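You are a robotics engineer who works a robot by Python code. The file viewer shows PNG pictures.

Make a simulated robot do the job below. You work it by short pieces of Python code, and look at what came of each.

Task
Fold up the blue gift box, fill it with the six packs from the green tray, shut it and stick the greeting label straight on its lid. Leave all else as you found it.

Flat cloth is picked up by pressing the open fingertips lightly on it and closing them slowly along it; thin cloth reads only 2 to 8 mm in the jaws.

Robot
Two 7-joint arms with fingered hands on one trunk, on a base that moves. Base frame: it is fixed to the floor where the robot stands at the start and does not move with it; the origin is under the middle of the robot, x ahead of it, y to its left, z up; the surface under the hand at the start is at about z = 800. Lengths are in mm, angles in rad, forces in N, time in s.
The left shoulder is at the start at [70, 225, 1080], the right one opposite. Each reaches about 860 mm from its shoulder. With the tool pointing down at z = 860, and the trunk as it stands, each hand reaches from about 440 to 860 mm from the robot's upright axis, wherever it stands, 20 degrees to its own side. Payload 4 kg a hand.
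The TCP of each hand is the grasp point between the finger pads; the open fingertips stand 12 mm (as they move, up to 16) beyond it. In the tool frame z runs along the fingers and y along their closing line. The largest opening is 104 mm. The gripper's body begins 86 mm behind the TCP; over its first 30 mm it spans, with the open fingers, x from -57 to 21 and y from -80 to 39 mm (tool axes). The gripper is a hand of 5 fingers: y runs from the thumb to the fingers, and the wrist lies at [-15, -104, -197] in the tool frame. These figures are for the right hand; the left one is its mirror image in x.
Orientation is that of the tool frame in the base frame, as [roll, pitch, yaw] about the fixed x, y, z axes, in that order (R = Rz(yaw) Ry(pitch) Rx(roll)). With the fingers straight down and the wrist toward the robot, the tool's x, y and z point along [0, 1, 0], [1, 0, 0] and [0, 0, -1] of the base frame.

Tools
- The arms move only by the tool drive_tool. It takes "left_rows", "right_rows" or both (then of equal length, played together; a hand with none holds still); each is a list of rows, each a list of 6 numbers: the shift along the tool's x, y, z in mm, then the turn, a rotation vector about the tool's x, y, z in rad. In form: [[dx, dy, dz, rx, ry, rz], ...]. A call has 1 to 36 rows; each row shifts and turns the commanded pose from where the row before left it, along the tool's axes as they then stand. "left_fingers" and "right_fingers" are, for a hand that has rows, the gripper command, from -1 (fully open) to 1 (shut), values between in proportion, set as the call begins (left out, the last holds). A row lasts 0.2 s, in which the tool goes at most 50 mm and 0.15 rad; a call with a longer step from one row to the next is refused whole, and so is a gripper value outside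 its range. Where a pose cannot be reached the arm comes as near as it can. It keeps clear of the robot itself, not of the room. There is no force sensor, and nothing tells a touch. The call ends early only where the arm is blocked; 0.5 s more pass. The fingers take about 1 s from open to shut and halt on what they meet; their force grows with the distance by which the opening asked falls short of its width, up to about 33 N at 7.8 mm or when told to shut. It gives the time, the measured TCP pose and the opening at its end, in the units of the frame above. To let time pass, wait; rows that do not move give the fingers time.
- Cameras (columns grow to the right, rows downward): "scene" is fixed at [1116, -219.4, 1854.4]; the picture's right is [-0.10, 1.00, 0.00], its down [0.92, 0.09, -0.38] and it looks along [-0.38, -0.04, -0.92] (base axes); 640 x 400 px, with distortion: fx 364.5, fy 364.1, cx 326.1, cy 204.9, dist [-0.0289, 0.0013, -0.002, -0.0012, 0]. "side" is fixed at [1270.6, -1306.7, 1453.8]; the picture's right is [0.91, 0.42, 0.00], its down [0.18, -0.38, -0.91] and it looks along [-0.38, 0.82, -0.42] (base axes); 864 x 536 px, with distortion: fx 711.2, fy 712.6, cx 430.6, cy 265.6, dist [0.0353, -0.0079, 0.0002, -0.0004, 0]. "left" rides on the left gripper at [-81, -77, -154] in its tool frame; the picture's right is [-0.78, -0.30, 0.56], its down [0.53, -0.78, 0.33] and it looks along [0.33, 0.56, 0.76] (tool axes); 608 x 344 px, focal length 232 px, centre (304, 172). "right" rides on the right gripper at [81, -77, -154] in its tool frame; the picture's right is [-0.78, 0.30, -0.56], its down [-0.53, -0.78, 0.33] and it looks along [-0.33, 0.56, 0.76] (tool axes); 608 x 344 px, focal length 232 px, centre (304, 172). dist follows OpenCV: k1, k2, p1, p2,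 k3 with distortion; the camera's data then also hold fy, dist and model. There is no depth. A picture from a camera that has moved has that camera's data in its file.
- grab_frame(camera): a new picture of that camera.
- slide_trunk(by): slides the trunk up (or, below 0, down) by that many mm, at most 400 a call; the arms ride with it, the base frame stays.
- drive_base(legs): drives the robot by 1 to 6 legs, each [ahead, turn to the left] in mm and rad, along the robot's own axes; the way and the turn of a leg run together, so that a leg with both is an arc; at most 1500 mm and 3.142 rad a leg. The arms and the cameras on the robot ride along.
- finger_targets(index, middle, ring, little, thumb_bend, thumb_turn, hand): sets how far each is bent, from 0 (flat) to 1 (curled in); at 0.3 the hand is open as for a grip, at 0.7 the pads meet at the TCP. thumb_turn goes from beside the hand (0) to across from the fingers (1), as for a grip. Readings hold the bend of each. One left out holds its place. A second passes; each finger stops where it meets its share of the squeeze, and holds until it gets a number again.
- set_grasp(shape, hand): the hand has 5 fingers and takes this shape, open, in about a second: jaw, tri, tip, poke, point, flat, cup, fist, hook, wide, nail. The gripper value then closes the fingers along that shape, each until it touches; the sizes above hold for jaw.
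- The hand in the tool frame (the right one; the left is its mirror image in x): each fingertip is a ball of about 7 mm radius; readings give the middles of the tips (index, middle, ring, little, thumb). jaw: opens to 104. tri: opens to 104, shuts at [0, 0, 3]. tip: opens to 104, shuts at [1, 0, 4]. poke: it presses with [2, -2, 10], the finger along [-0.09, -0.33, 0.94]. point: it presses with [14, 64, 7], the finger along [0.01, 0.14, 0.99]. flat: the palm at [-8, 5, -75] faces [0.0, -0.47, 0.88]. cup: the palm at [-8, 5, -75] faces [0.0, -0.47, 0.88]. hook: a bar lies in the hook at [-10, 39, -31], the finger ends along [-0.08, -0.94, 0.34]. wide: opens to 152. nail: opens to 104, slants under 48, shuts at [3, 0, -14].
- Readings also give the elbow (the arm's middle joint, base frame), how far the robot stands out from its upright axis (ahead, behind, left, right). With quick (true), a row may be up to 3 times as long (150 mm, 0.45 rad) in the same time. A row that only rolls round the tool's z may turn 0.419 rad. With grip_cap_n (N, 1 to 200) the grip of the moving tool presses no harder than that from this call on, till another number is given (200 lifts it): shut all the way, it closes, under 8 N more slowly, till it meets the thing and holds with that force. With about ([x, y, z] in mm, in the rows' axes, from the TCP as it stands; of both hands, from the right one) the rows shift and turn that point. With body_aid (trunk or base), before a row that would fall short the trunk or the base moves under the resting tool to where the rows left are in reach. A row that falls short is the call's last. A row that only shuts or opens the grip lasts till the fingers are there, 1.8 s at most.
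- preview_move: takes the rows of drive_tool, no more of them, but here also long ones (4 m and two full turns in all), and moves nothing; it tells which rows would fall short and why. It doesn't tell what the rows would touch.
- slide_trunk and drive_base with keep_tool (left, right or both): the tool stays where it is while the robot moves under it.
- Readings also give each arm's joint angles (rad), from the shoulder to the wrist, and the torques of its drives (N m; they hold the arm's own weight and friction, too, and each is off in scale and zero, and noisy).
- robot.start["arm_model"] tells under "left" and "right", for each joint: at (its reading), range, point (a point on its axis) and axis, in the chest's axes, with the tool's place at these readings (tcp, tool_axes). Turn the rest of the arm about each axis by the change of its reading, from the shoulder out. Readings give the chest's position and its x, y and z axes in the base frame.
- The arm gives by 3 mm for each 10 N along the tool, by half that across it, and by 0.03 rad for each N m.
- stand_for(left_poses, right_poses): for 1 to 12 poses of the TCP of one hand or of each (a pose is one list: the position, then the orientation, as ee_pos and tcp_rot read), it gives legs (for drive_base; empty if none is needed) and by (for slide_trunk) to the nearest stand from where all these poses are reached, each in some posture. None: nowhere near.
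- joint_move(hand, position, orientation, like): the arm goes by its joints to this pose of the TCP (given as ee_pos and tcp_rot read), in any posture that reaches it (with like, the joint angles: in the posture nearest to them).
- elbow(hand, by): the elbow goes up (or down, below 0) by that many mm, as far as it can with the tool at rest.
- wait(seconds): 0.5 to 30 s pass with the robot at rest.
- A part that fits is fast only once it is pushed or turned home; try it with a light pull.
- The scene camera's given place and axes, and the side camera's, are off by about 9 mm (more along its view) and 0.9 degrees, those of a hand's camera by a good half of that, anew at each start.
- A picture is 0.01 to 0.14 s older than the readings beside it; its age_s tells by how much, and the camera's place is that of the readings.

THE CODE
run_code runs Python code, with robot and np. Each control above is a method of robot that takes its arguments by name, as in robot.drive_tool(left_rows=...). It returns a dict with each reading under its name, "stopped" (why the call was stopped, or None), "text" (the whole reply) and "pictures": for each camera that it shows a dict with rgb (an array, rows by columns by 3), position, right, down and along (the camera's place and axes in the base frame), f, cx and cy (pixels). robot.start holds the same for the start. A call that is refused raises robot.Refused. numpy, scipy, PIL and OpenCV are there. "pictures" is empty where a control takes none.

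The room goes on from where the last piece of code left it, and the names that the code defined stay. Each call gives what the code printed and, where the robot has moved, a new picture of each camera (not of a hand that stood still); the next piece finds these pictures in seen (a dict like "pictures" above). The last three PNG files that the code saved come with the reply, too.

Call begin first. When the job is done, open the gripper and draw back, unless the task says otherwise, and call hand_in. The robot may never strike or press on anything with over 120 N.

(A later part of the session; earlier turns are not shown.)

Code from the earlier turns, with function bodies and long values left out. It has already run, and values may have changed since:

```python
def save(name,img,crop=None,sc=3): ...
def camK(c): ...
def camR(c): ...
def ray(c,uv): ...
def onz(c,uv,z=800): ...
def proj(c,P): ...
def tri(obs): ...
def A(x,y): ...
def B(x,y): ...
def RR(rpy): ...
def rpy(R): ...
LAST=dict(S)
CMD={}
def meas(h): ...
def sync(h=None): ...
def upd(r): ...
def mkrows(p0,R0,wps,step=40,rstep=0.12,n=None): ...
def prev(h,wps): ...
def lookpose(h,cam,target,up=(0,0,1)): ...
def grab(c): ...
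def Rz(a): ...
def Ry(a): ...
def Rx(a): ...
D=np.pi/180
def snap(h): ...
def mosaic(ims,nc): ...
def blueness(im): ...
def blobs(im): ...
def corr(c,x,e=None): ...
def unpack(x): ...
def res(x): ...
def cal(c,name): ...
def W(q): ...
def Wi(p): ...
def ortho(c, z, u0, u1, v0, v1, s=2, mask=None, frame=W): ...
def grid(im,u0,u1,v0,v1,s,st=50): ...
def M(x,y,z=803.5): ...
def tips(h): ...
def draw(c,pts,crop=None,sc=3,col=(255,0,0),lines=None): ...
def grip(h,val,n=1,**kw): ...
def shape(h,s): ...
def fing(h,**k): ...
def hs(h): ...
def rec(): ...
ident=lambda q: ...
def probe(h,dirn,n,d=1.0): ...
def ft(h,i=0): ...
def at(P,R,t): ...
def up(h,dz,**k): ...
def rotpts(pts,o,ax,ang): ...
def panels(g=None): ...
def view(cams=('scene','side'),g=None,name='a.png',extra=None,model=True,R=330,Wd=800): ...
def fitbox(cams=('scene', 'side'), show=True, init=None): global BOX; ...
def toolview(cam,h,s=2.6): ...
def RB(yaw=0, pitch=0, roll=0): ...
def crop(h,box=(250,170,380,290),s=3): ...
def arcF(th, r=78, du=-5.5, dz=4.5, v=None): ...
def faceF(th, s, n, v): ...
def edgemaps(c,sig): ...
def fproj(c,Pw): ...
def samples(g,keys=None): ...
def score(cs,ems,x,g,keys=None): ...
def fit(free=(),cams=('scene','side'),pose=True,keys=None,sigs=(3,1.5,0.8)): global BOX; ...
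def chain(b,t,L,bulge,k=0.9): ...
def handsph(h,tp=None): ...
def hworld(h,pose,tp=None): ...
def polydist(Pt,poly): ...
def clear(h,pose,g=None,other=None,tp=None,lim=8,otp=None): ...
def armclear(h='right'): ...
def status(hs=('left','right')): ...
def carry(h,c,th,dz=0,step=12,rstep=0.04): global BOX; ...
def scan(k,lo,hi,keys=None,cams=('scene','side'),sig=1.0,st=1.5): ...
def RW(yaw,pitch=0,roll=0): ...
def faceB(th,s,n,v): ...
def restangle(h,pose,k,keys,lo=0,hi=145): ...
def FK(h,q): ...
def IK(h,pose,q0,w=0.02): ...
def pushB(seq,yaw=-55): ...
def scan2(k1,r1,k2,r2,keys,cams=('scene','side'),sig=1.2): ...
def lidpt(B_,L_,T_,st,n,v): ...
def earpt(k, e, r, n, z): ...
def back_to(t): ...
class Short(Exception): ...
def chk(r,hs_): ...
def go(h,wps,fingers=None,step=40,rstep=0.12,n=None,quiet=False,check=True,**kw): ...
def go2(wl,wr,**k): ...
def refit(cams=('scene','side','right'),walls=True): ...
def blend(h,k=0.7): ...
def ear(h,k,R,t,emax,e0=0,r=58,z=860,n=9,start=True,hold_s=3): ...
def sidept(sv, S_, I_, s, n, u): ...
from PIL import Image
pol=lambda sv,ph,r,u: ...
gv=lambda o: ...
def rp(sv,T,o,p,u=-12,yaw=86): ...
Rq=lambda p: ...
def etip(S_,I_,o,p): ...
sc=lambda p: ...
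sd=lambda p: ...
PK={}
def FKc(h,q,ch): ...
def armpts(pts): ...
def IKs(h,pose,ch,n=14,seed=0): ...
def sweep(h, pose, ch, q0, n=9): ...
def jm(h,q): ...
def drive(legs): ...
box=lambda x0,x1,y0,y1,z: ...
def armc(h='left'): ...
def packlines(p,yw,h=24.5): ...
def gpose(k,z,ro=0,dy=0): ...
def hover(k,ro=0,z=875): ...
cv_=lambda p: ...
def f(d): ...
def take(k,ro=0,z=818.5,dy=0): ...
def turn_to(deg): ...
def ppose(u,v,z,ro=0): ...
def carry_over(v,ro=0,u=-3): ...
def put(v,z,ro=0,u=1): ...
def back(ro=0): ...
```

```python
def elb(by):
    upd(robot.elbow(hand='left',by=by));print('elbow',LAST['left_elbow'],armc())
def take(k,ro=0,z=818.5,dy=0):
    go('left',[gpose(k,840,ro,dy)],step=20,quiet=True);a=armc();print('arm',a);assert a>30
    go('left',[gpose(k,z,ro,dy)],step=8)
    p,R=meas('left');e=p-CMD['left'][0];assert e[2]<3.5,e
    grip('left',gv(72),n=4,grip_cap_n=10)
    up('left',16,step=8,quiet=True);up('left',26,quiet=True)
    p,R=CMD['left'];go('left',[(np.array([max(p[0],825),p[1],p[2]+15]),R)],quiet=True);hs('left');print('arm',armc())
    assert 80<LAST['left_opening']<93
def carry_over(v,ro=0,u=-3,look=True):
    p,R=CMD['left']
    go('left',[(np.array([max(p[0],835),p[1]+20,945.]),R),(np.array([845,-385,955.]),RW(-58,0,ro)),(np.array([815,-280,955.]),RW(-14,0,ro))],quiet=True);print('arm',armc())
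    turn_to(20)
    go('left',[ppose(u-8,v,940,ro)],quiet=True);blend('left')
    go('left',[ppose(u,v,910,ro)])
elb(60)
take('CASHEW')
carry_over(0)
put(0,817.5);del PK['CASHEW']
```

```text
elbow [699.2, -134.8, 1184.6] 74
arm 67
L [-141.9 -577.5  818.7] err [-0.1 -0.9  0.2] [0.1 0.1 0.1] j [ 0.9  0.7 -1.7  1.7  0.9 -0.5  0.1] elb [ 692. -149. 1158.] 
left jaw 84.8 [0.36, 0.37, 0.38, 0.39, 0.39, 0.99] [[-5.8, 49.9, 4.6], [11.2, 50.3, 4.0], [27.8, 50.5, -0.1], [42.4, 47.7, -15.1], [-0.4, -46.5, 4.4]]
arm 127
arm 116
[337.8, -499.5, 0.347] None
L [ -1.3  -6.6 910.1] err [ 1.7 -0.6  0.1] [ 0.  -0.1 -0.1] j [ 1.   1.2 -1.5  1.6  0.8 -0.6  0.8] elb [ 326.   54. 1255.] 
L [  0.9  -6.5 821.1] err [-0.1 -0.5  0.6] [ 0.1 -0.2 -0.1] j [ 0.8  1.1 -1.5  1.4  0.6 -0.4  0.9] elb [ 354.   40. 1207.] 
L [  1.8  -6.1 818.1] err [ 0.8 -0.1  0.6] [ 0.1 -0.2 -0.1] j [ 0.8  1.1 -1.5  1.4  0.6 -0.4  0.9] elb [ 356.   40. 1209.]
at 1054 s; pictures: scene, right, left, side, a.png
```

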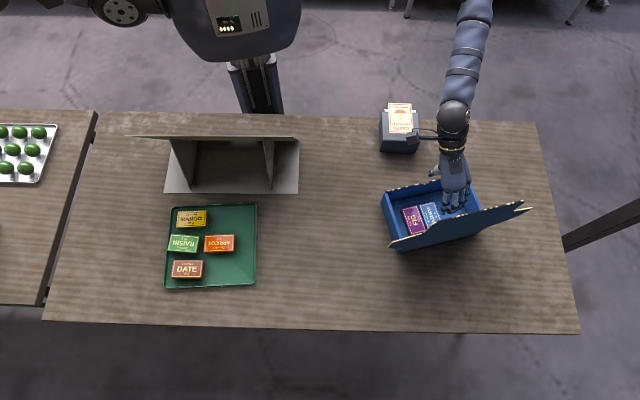

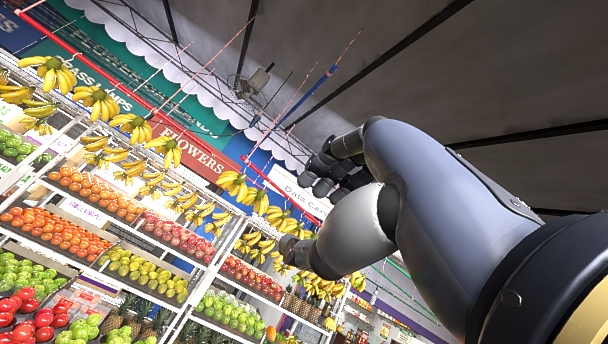

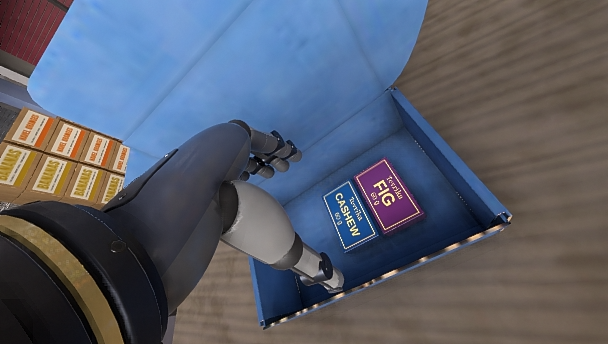

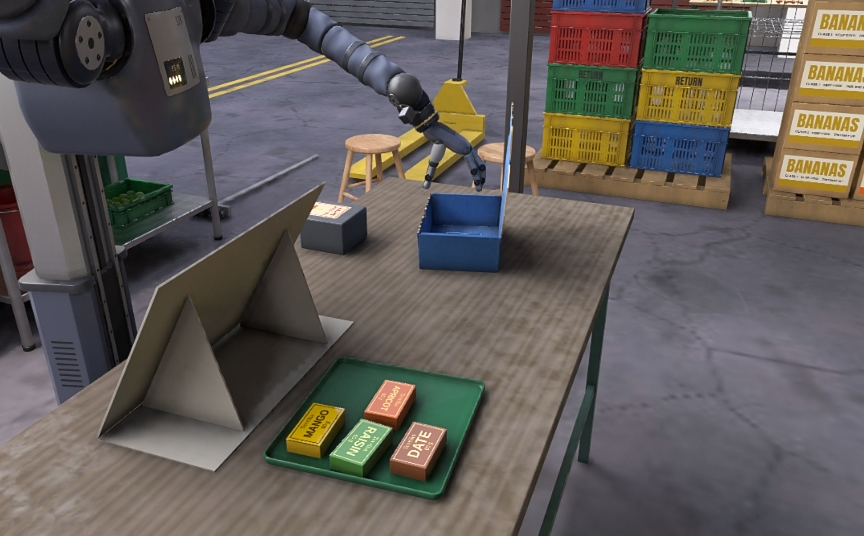

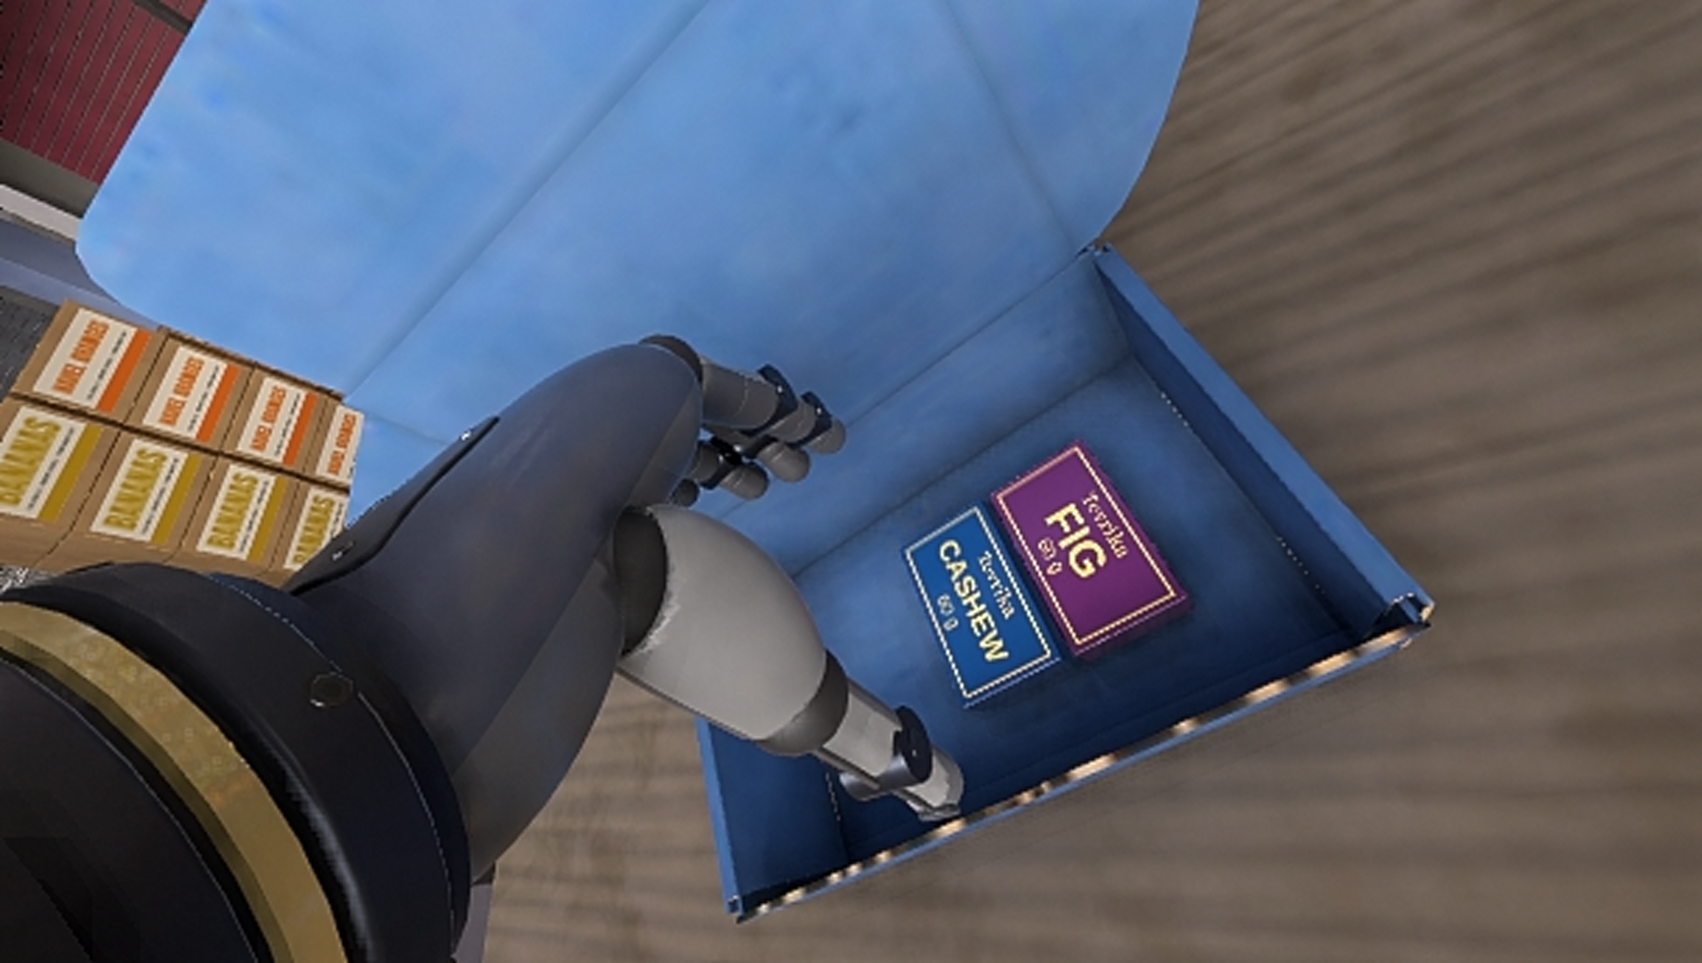

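```python
def hover(k,ro=0,z=865,dy=0):
    p,R=gpose(k,z,ro,dy);x=max(p[0],830)
    go('left',[(np.array([x,p[1],975.]),R)],quiet=True);blend('left');a=armc()
    assert a>70,a
    go('left',[(np.array([x,p[1],z+10.]),R)],quiet=True);b=armc();assert b>55,b
    go('left',[(p,R)]);print('arm',a,b,armc())
    c=cal(grab('left'),'left');L=sum([packlines(*PK[j]) for j in PK],[])
    Image.fromarray(draw(c,None,(130,30,480,330),4.5,lines=L)).save('a.png')
back(8);hover('DATE',8)
prev('left',[gpose('DATE',818,8)])
```

```text
[333.8, -505.1, -0.215] None
arm 142
L [ -16.6 -721.8  863.4] err [ 0.1  0.1 -0.8] [ 0.3  0.1 -0.3] j [ 1.1  0.3 -1.6  1.1  1.5 -0.6 -0.6] elb [ 745. -271. 1180.] 
arm 165 122 117
every row is in reach
left fingertips at the last pose, as now bent (base frame): [[922.0, -675.0, 813.0], [939.0, -674.0, 815.0], [955.0, -673.0, 820.0], [968.0, -670.0, 841.0], [916.0, -560.0, 816.0]]
at 1064 s; pictures: scene, right, left, side, a.png
```

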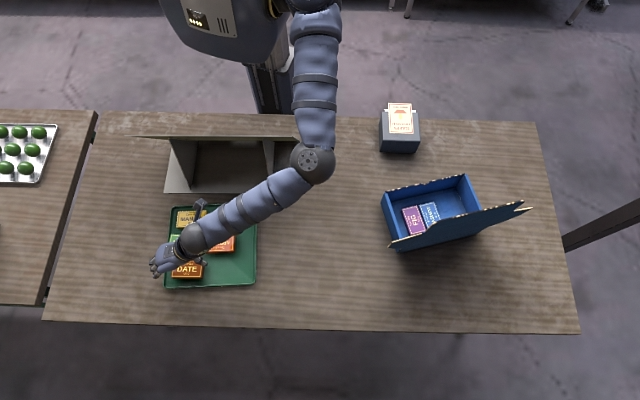

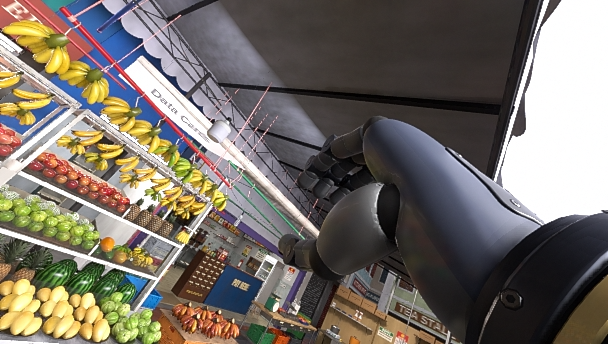

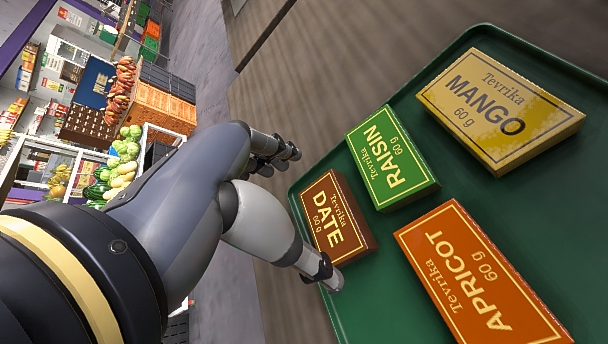

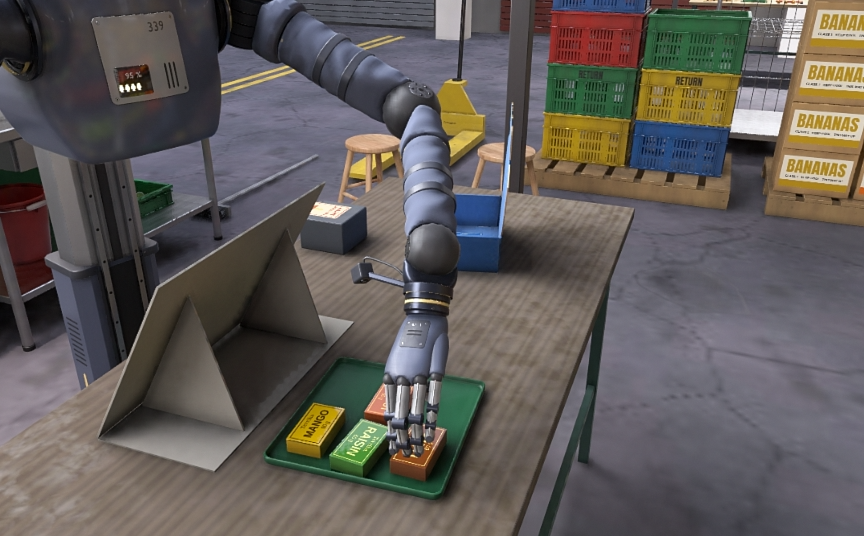

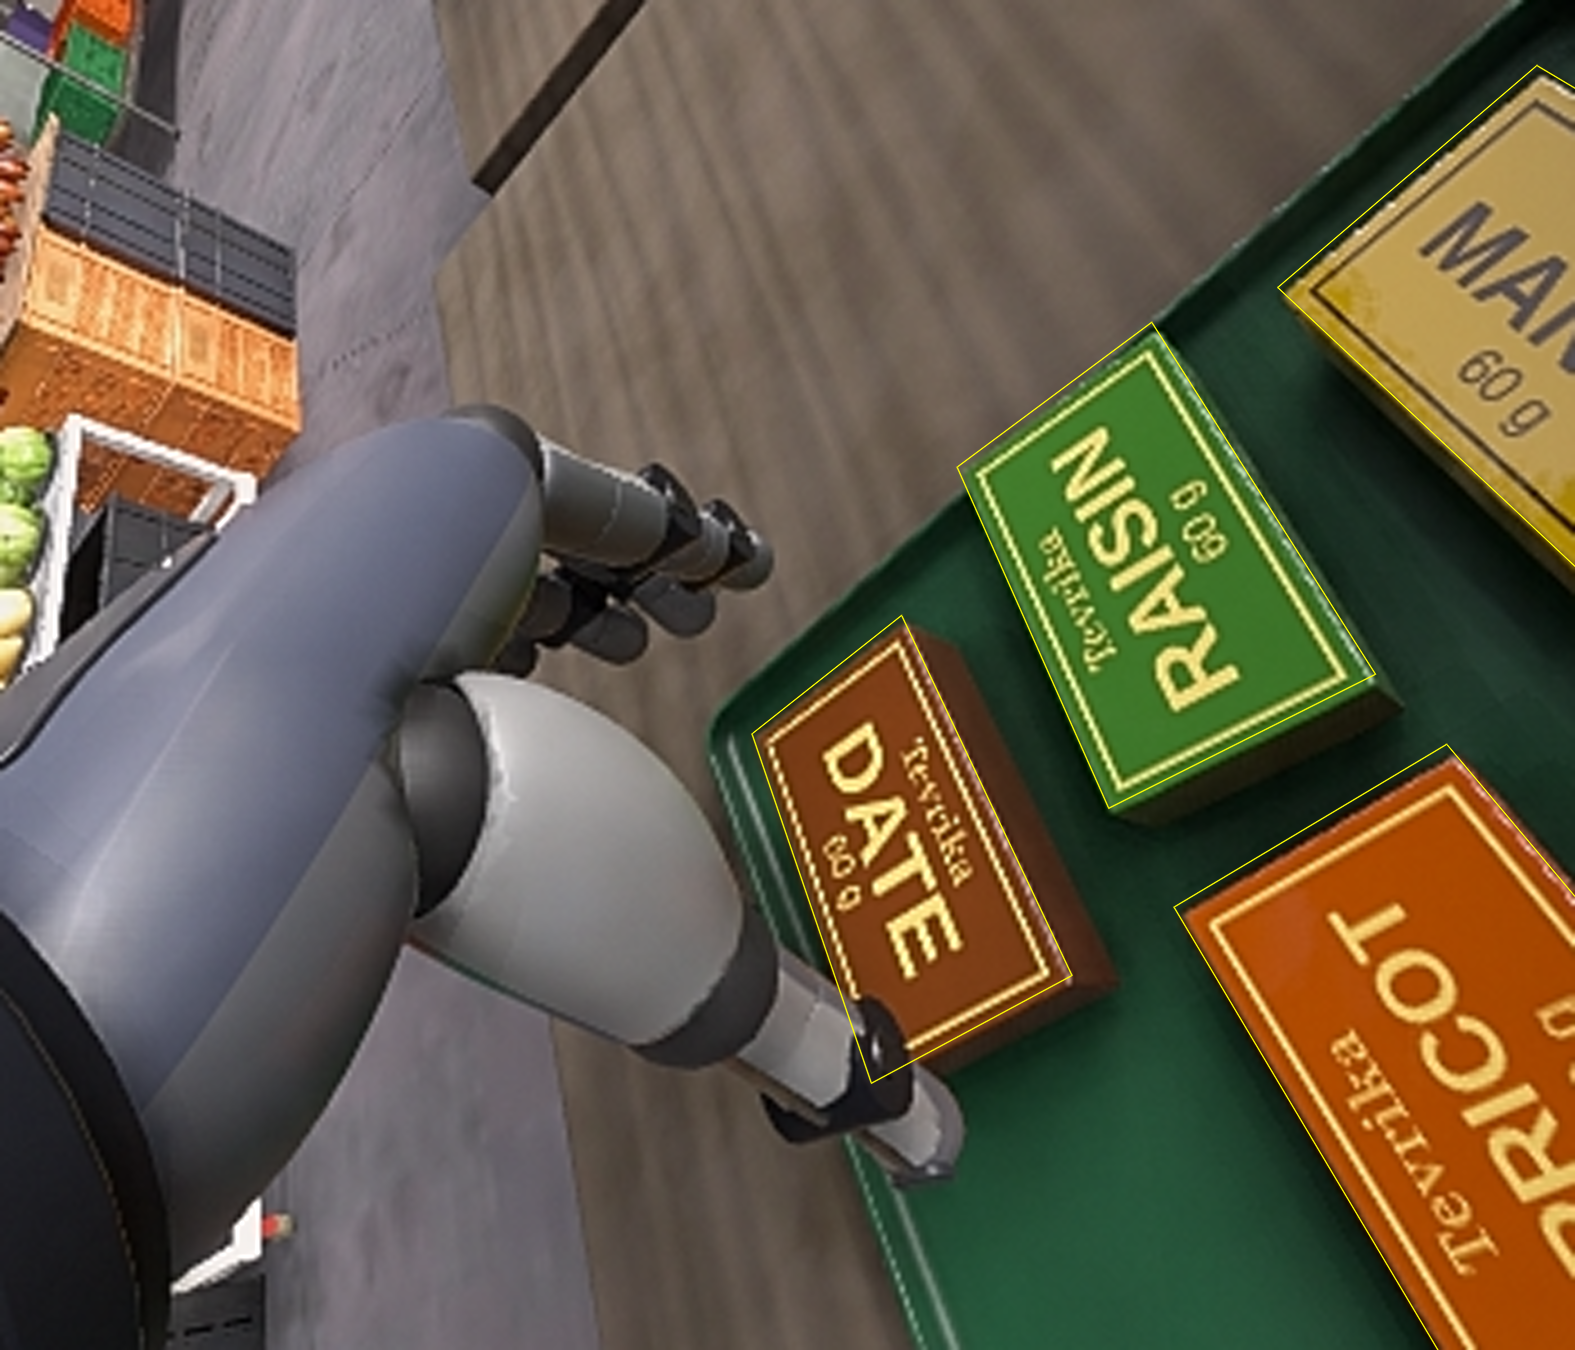

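```python
take('DATE',8,z=819.5,dy=2)
carry_over(54,8)
put(54,818.5,8,u=-1);del PK['DATE']
Image.open('a.png').save('b.png')
back(-4);hover('MANGO',-4)
print(clear('left',gpose('MANGO',818,-4),lim=60))
```

```text
arm 103
L [ -16.2 -720.5  819.4] err [-0.  -0.5  0.7] [ 0.2 -0.  -0.2] j [ 1.   0.3 -1.6  1.   1.5 -0.5 -0.8] elb [ 733. -289. 1154.] 
left jaw 88.9 [0.38, 0.38, 0.38, 0.41, 0.35, 0.98] [[-5.7, 49.3, 5.2], [10.7, 49.7, 4.2], [27.3, 49.1, 0.6], [41.9, 47.2, -14.3], [-0.9, -48.2, 4.3]]
arm 122
arm 98
[334.1, -501.5, 0.354] None
L [ -4.2  47.5 908.2] err [-1.2 -0.6 -1. ] [0.  0.  0.2] j [ 0.9  1.2 -1.4  1.6  0.7 -0.6  0.7] elb [ 311.   54. 1247.] 
L [ -2.   47.6 820.5] err [-1.  -0.4 -0.2] [0.1 0.1 0.2] j [ 0.8  1.1 -1.4  1.3  0.6 -0.4  0.8] elb [ 342.   37. 1206.] 
L [ -1.9  49.7 817.3] err [-0.9  1.7 -0.4] [0.  0.  0.2] j [ 0.8  1.1 -1.4  1.3  0.6 -0.4  0.8] elb [ 341.   39. 1201.] 
[338.3, -503.7, -0.205] None
arm 173
L [-166.2 -694.8  864.7] err [-1.9 -0.6 -0.7] [-0.   0.2  0.1] j [ 1.   0.4 -1.6  1.5  1.1 -0.7 -0. ] elb [ 724. -240. 1149.] 
arm 145 102 90
{'tab:m3': 6, 'tab:i3': 8, 'tab:r3': 9, 'tab:t3': 10, 'tab:m2': 23, 'tab:i2': 25, 'tab:r2': 26, 'tab:l3': 28, 'tab:t2': 32, 'tab:l2': 41, 'tab:m1': 46, 'tab:i1': 49, 'tab:r1': 49, 'board:cam': 47}
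at 1094 s; pictures: scene, right, left, side, b.png, a.png
```

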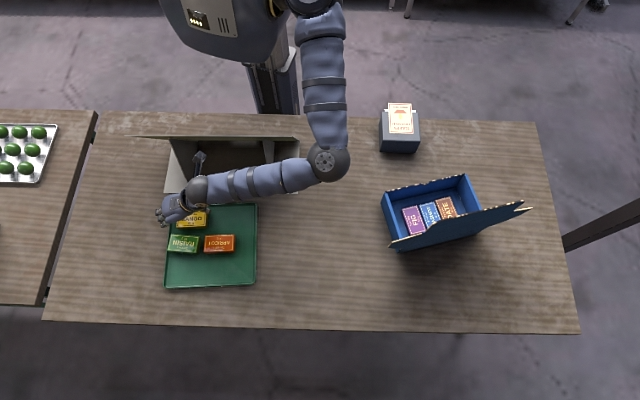

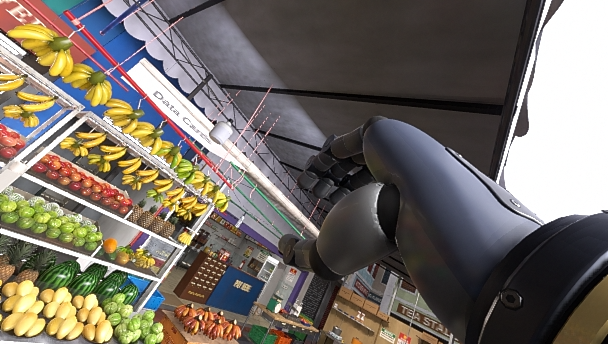

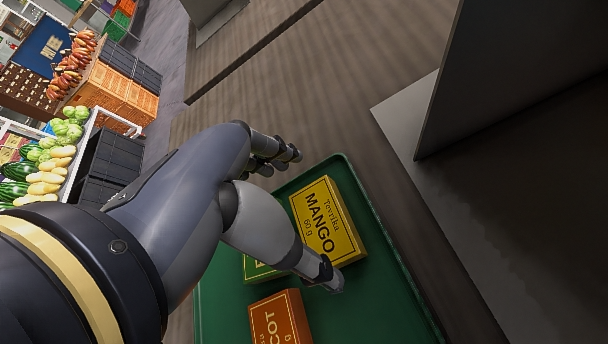

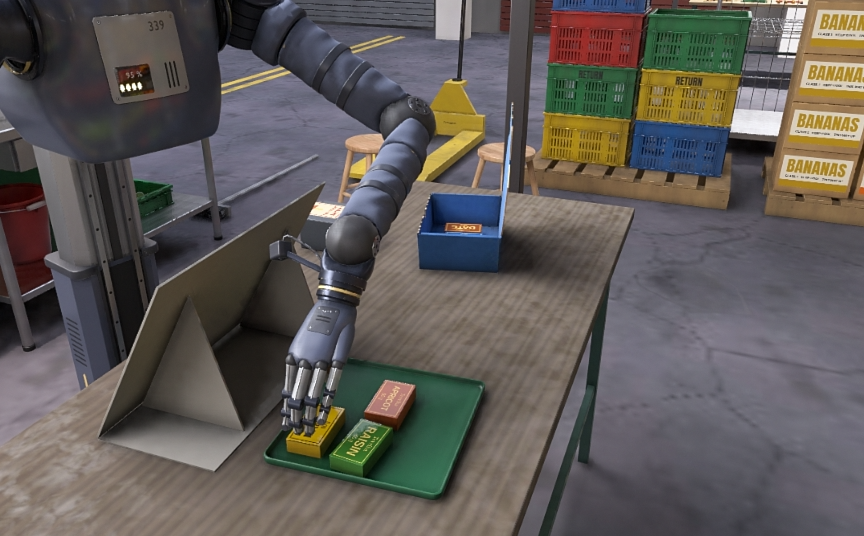

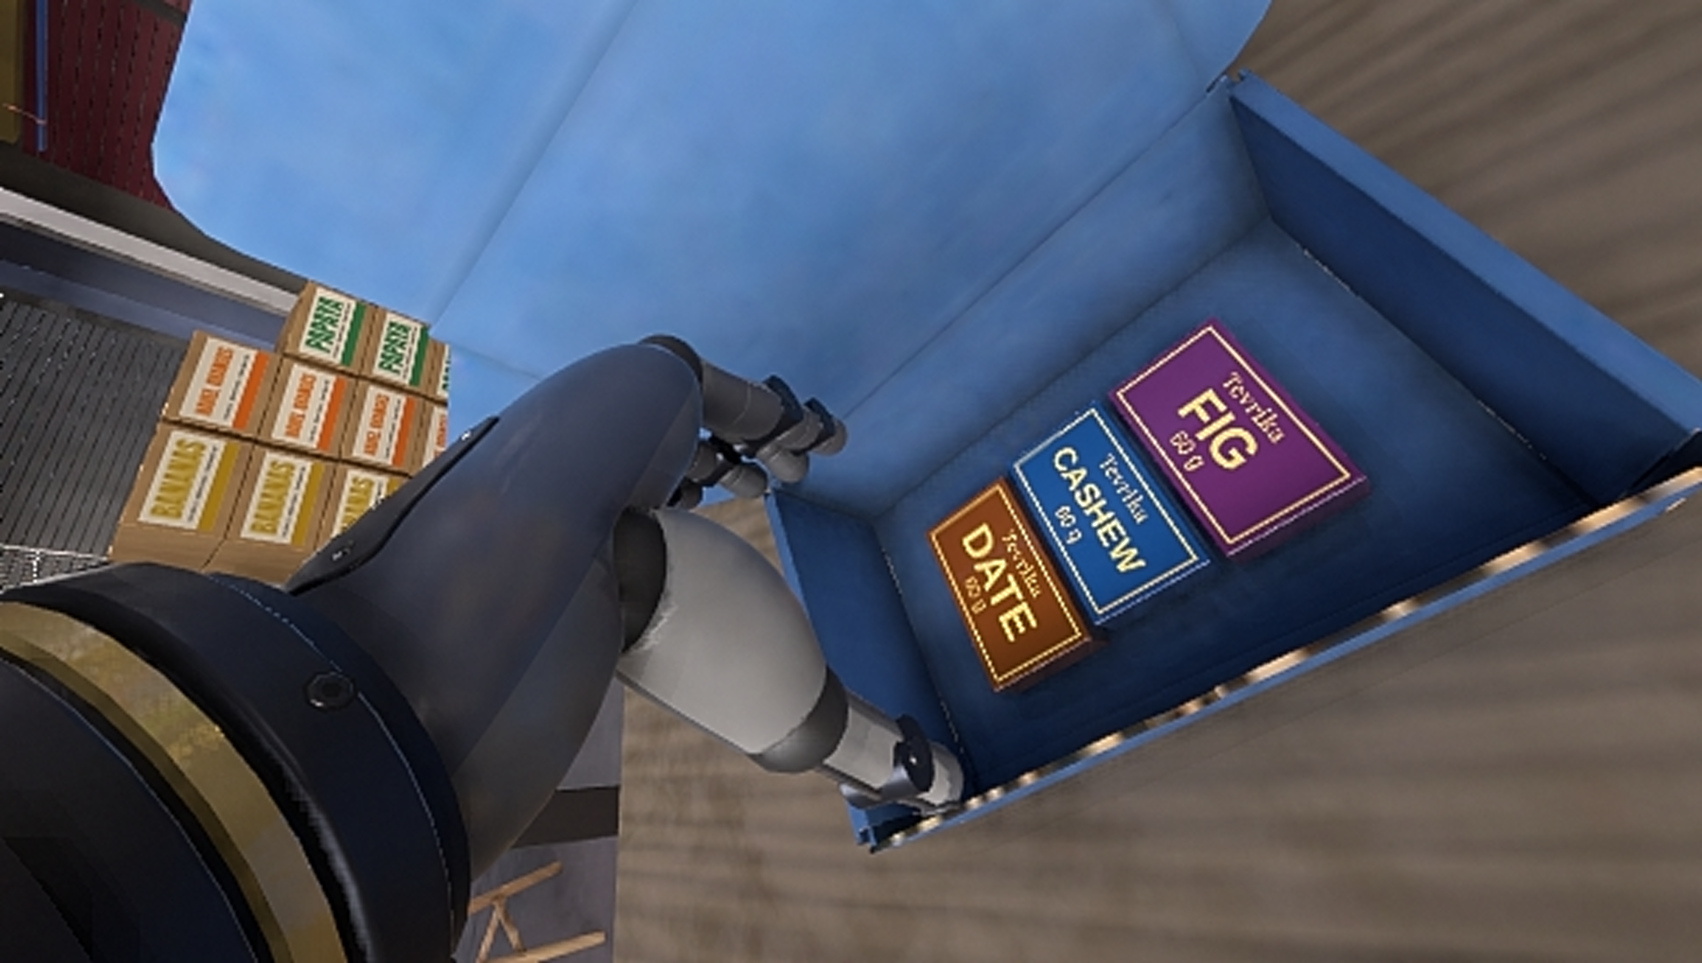

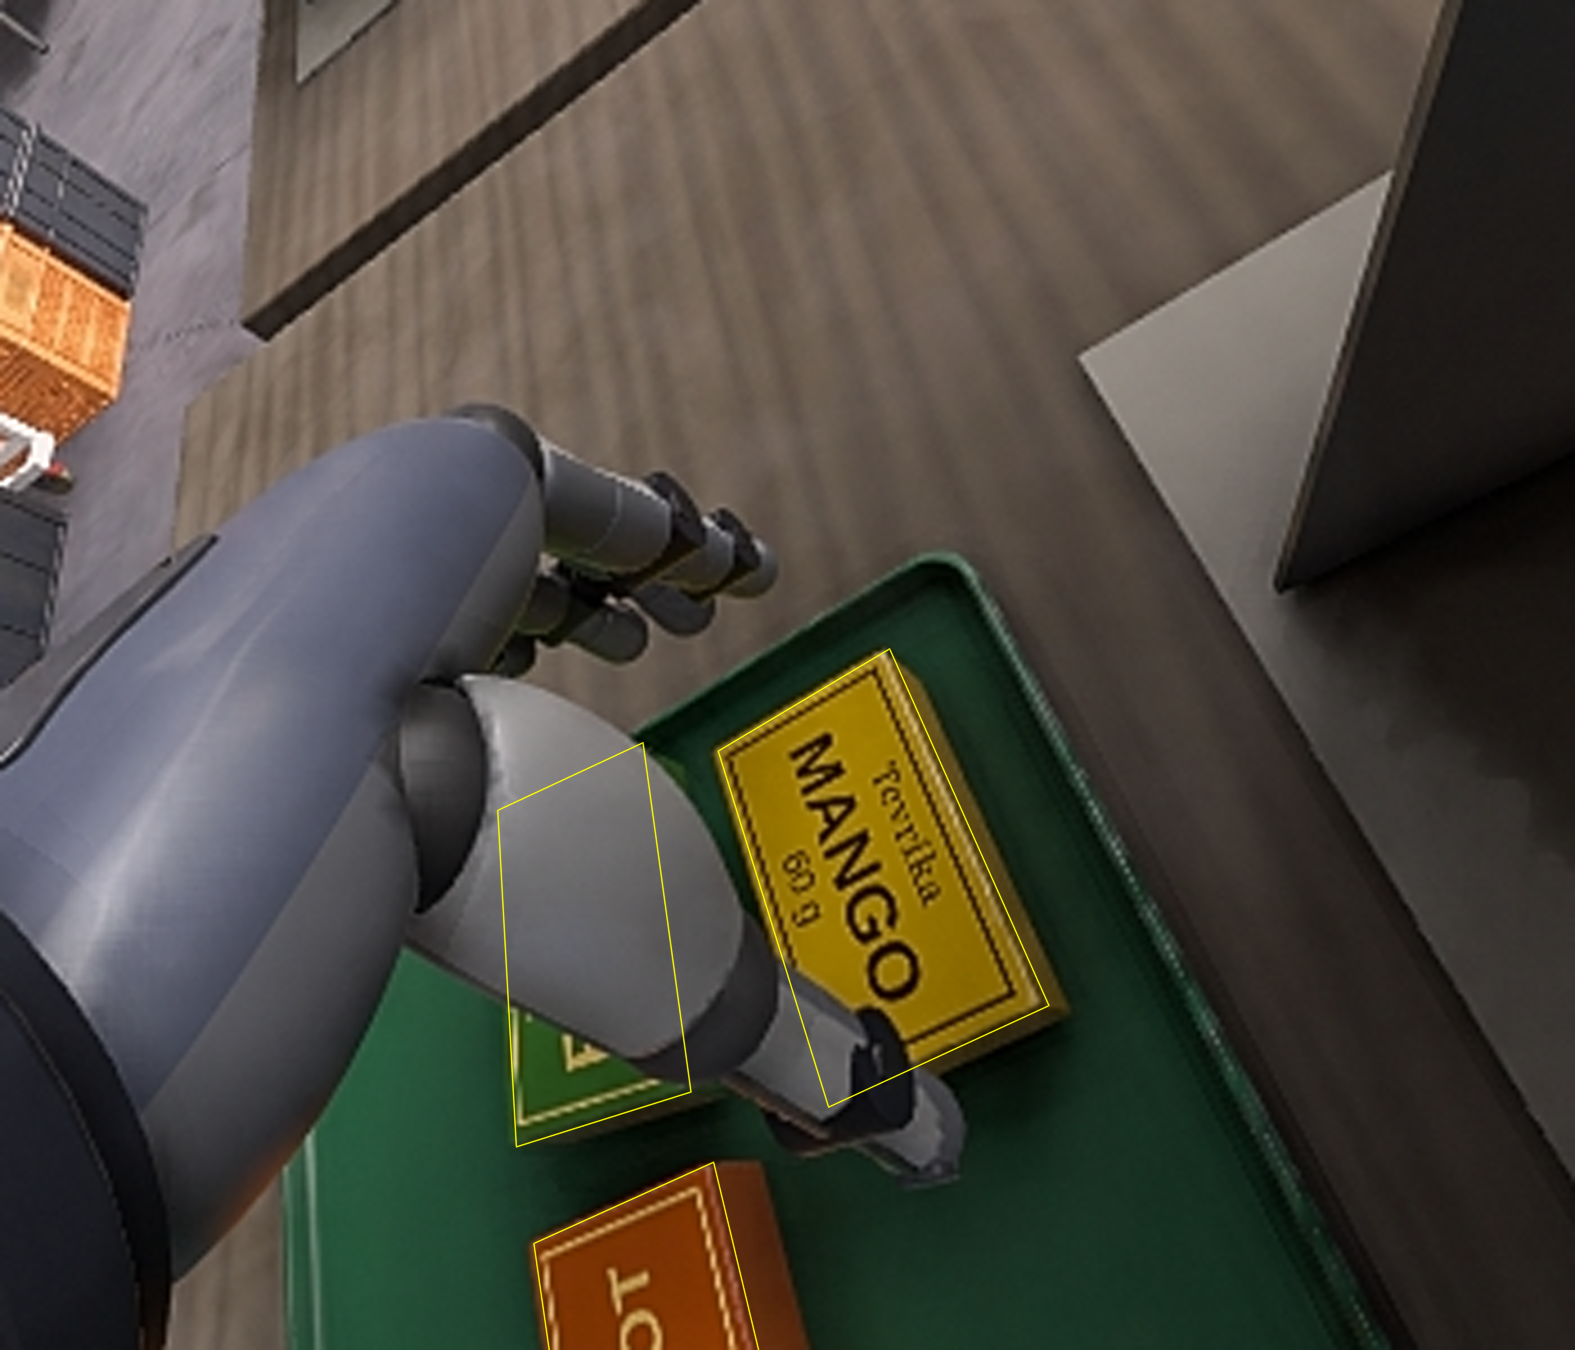

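```python
def put2(v,z0,ro=0,u=0):
    go('left',[ppose(u,v,z0+18,ro)],step=20,quiet=True)
    go('left',[ppose(u,v,z0+5,ro)],step=6,quiet=True)
    e0=meas('left')[0][2]-CMD['left'][0][2]
    for z in np.arange(z0+3,z0-4.1,-1.75):
        go('left',[ppose(u,v,z,ro)],quiet=True);e=meas('left')[0][2]-CMD['left'][0][2];print(z,round(e,1),end='; ')
        if e-e0>1.8: break
    grip('left',gv(99),n=2)
    go('left',[ppose(u,v,z+20,ro)],step=10,quiet=True)
    go('left',[ppose(u-3,v,910,ro),ppose(u-25,v,945,ro)],quiet=True)
    c=cal(grab('left'),'left');Image.fromarray(draw(c,None,None,2.8)).save('b.png')
take('MANGO',-4,z=819,dy=2)
carry_over(-54,-4)
put2(-54,840.5,-4,u=-1);del PK['MANGO']
back(0);hover('RAISIN',0,z=850)
```

```text
arm 81
L [-162.4 -691.8  818.7] err [ 1.5  0.5 -0.7] [-0.   0.2  0.1] j [ 0.9  0.4 -1.6  1.4  1.1 -0.6 -0.1] elb [ 715. -251. 1129.] 
left jaw 83.8 [0.36, 0.37, 0.38, 0.42, 0.39, 0.98] [[-6.1, 50.1, 4.8], [12.0, 50.2, 4.4], [27.8, 48.9, -0.1], [43.7, 47.4, -13.9], [-0.9, -46.0, 3.2]]
arm 106
arm 127
[333.6, -505.7, 0.343] None
L [ -3.1 -60.8 909.4] err [-0.1 -0.8 -1. ] [ 0.4 -0.   0.1] j [ 0.8  1.2 -1.3  1.7  0.7 -0.6  0.9] elb [ 328.   49. 1228.] 
843.5 -0.6; 841.75 -1.0; 840.0 0.4; [335.4, -502.7, -0.203] None
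arm 162
L [ -93.2 -724.9  849.6] err [ 0.5 -0.4 -0.4] [ 0.2 -0.2  0.1] j [ 1.   0.3 -1.4  1.2  1.4 -0.7 -0.6] elb [ 726. -278. 1139.] 
arm 130 84 78
at 1123 s; pictures: scene, left, side, b.png, a.png
```

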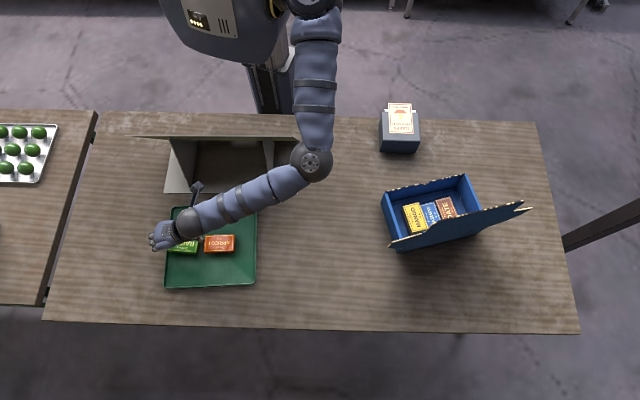

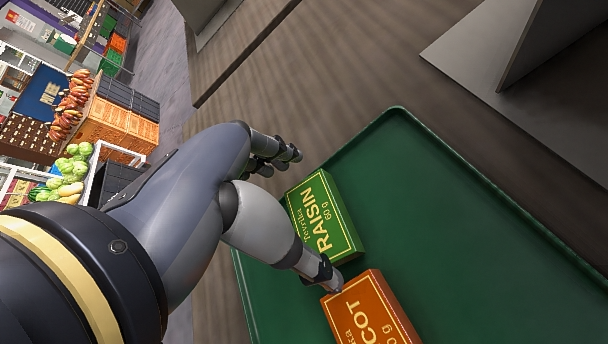

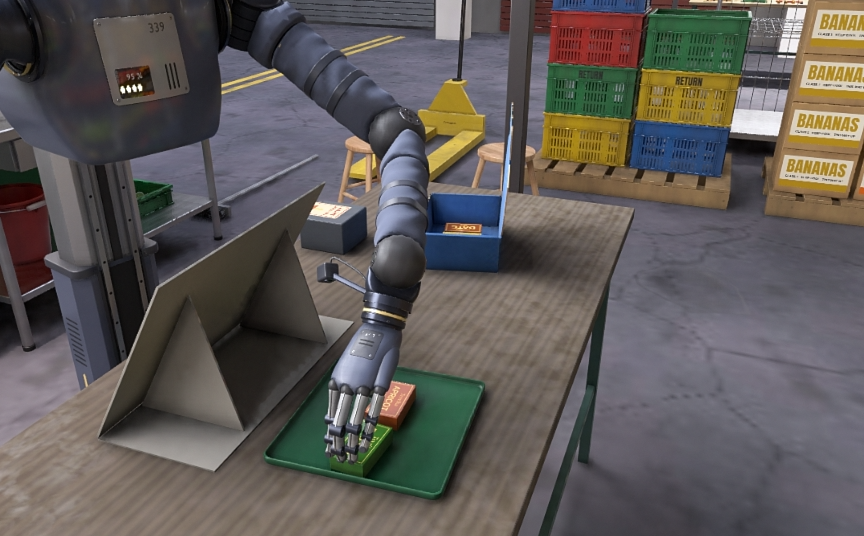

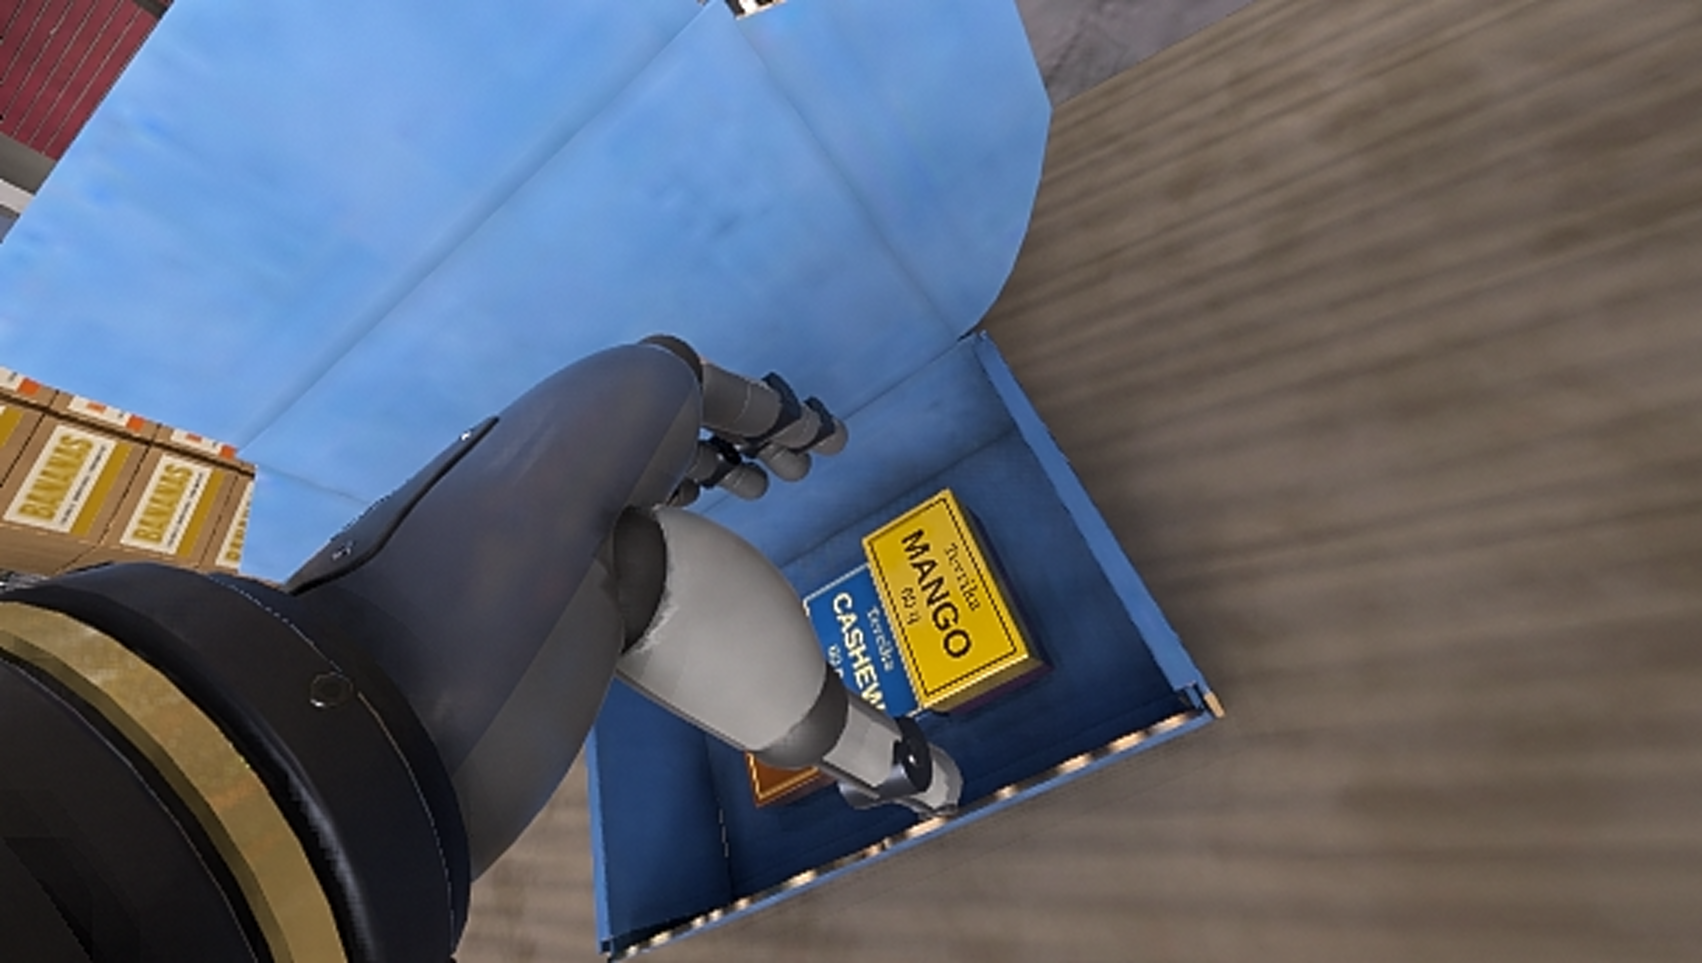

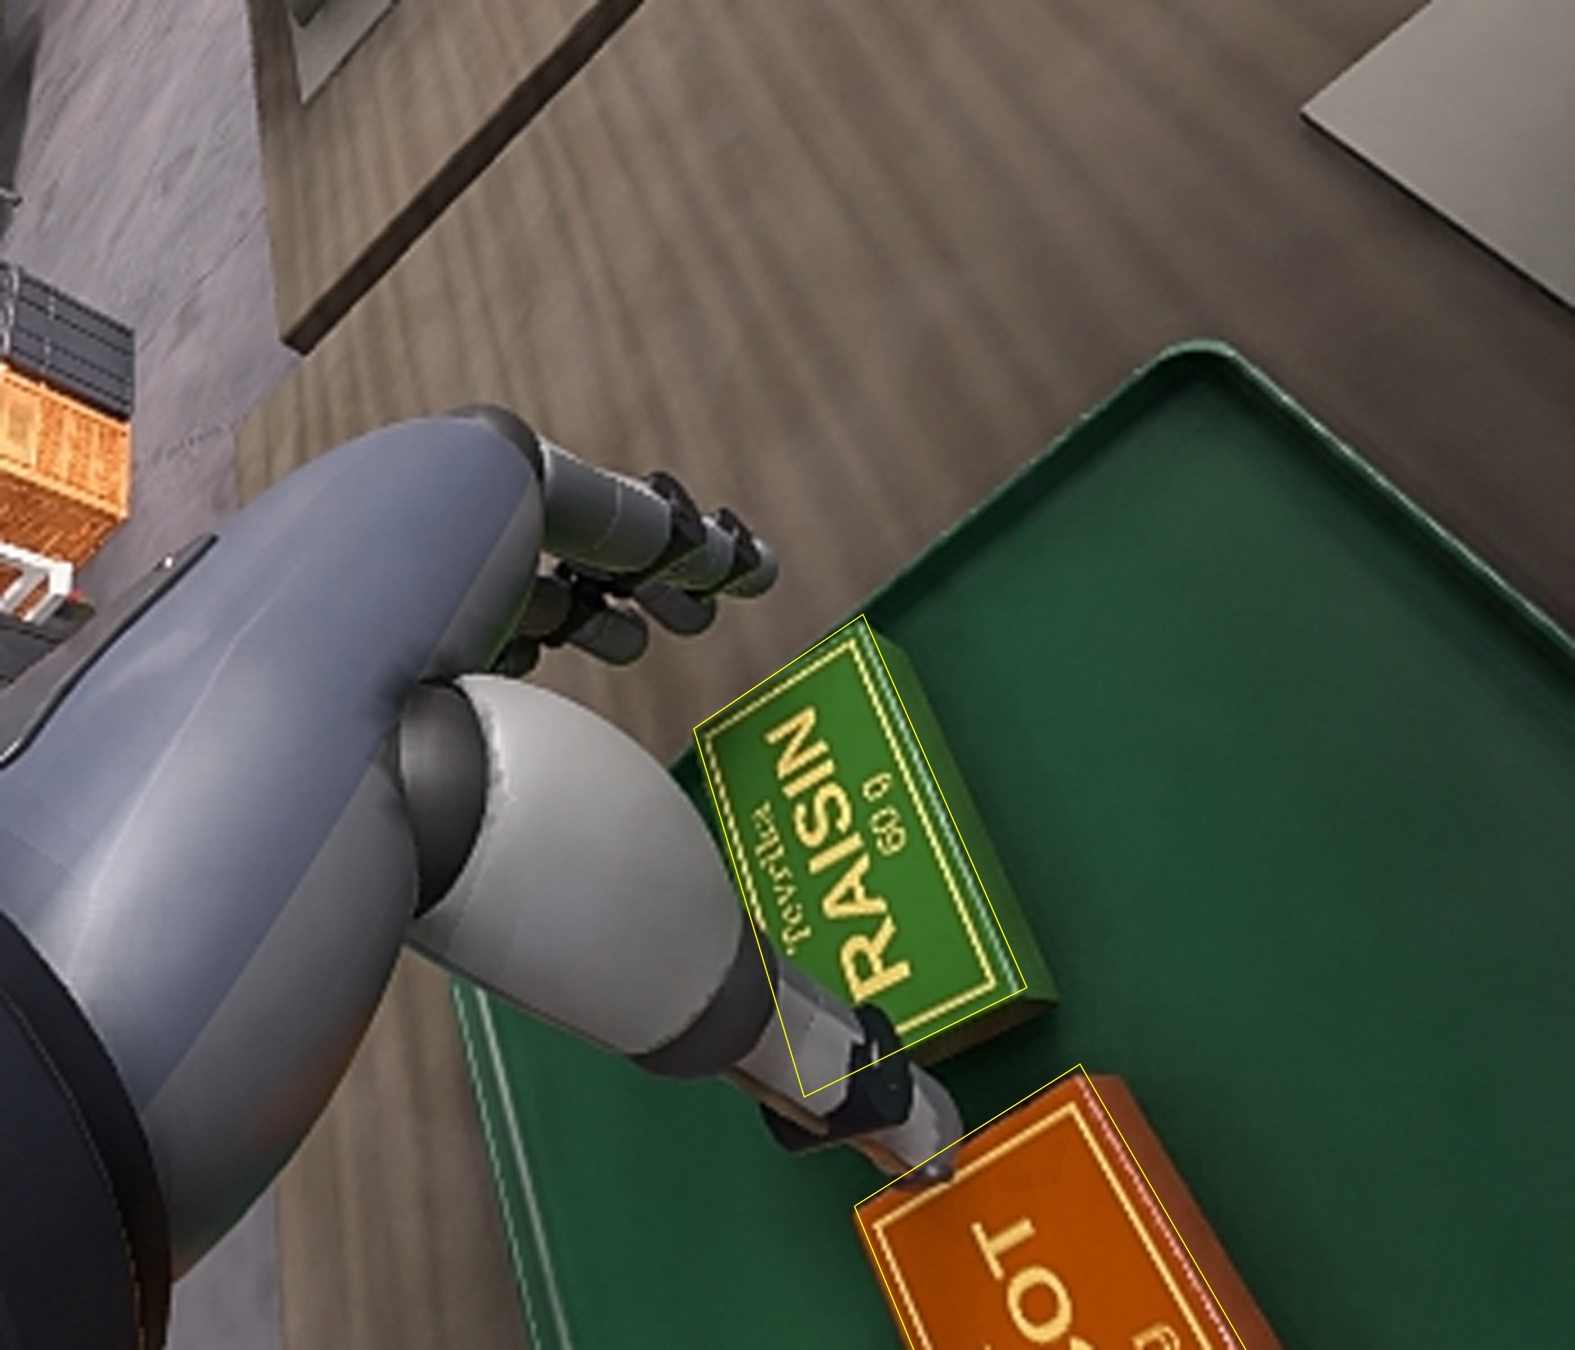

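```python
grip('left',gv(92),n=2);hs('left')
th_=ft('left',4);dy=-( -th_[1]-52);print(dy)
go('left',[gpose('RAISIN',836,0,dy)],step=8)
print(tips('left').round(1))
go('left',[gpose('RAISIN',823.5,0,dy)],step=4)
print(tips('left').round(1),armc())
c=cal(grab('left'),'left');L=sum([packlines(*PK[j]) for j in PK],[])
Image.fromarray(draw(c,None,(130,30,480,330),4.5,lines=L)).save('a.png')
```

```text
left jaw 93.9 [0.34, 0.36, 0.34, 0.35, 0.34, 0.98] [[-6.8, 53.6, 5.2], [11.1, 51.7, 4.0], [28.4, 54.4, -0.4], [43.2, 52.9, -17.3], [0.2, -49.6, 3.8]]
2.3999999999999986
L [ -93.3 -720.1  836.8] err [-0.4  2.1  0.8] [ 0.2 -0.2 -0.1] j [ 0.9  0.3 -1.4  1.2  1.4 -0.7 -0.6] elb [ 720. -281. 1135.] 
[[ 843.5 -694.9  832.7]
 [ 861.3 -695.   832.4]
 [ 877.9 -695.6  837.1]
 [ 892.6 -693.9  854.1]
 [ 846.4 -587.7  833.6]]
L [ -94.  -724.7  831.5] err [-1.  -2.5  8. ] [ 1.2 -0.  -0.2] j [ 0.9  0.3 -1.4  1.1  1.4 -0.7 -0.7] elb [ 720. -288. 1132.] 
[[ 844.3 -699.3  826.5]
 [ 862.1 -699.5  826.1]
 [ 878.7 -700.2  830.8]
 [ 893.4 -698.8  847.8]
 [ 848.2 -589.4  829.5]] 68
at 1127 s; pictures: scene, left, side, a.png
```

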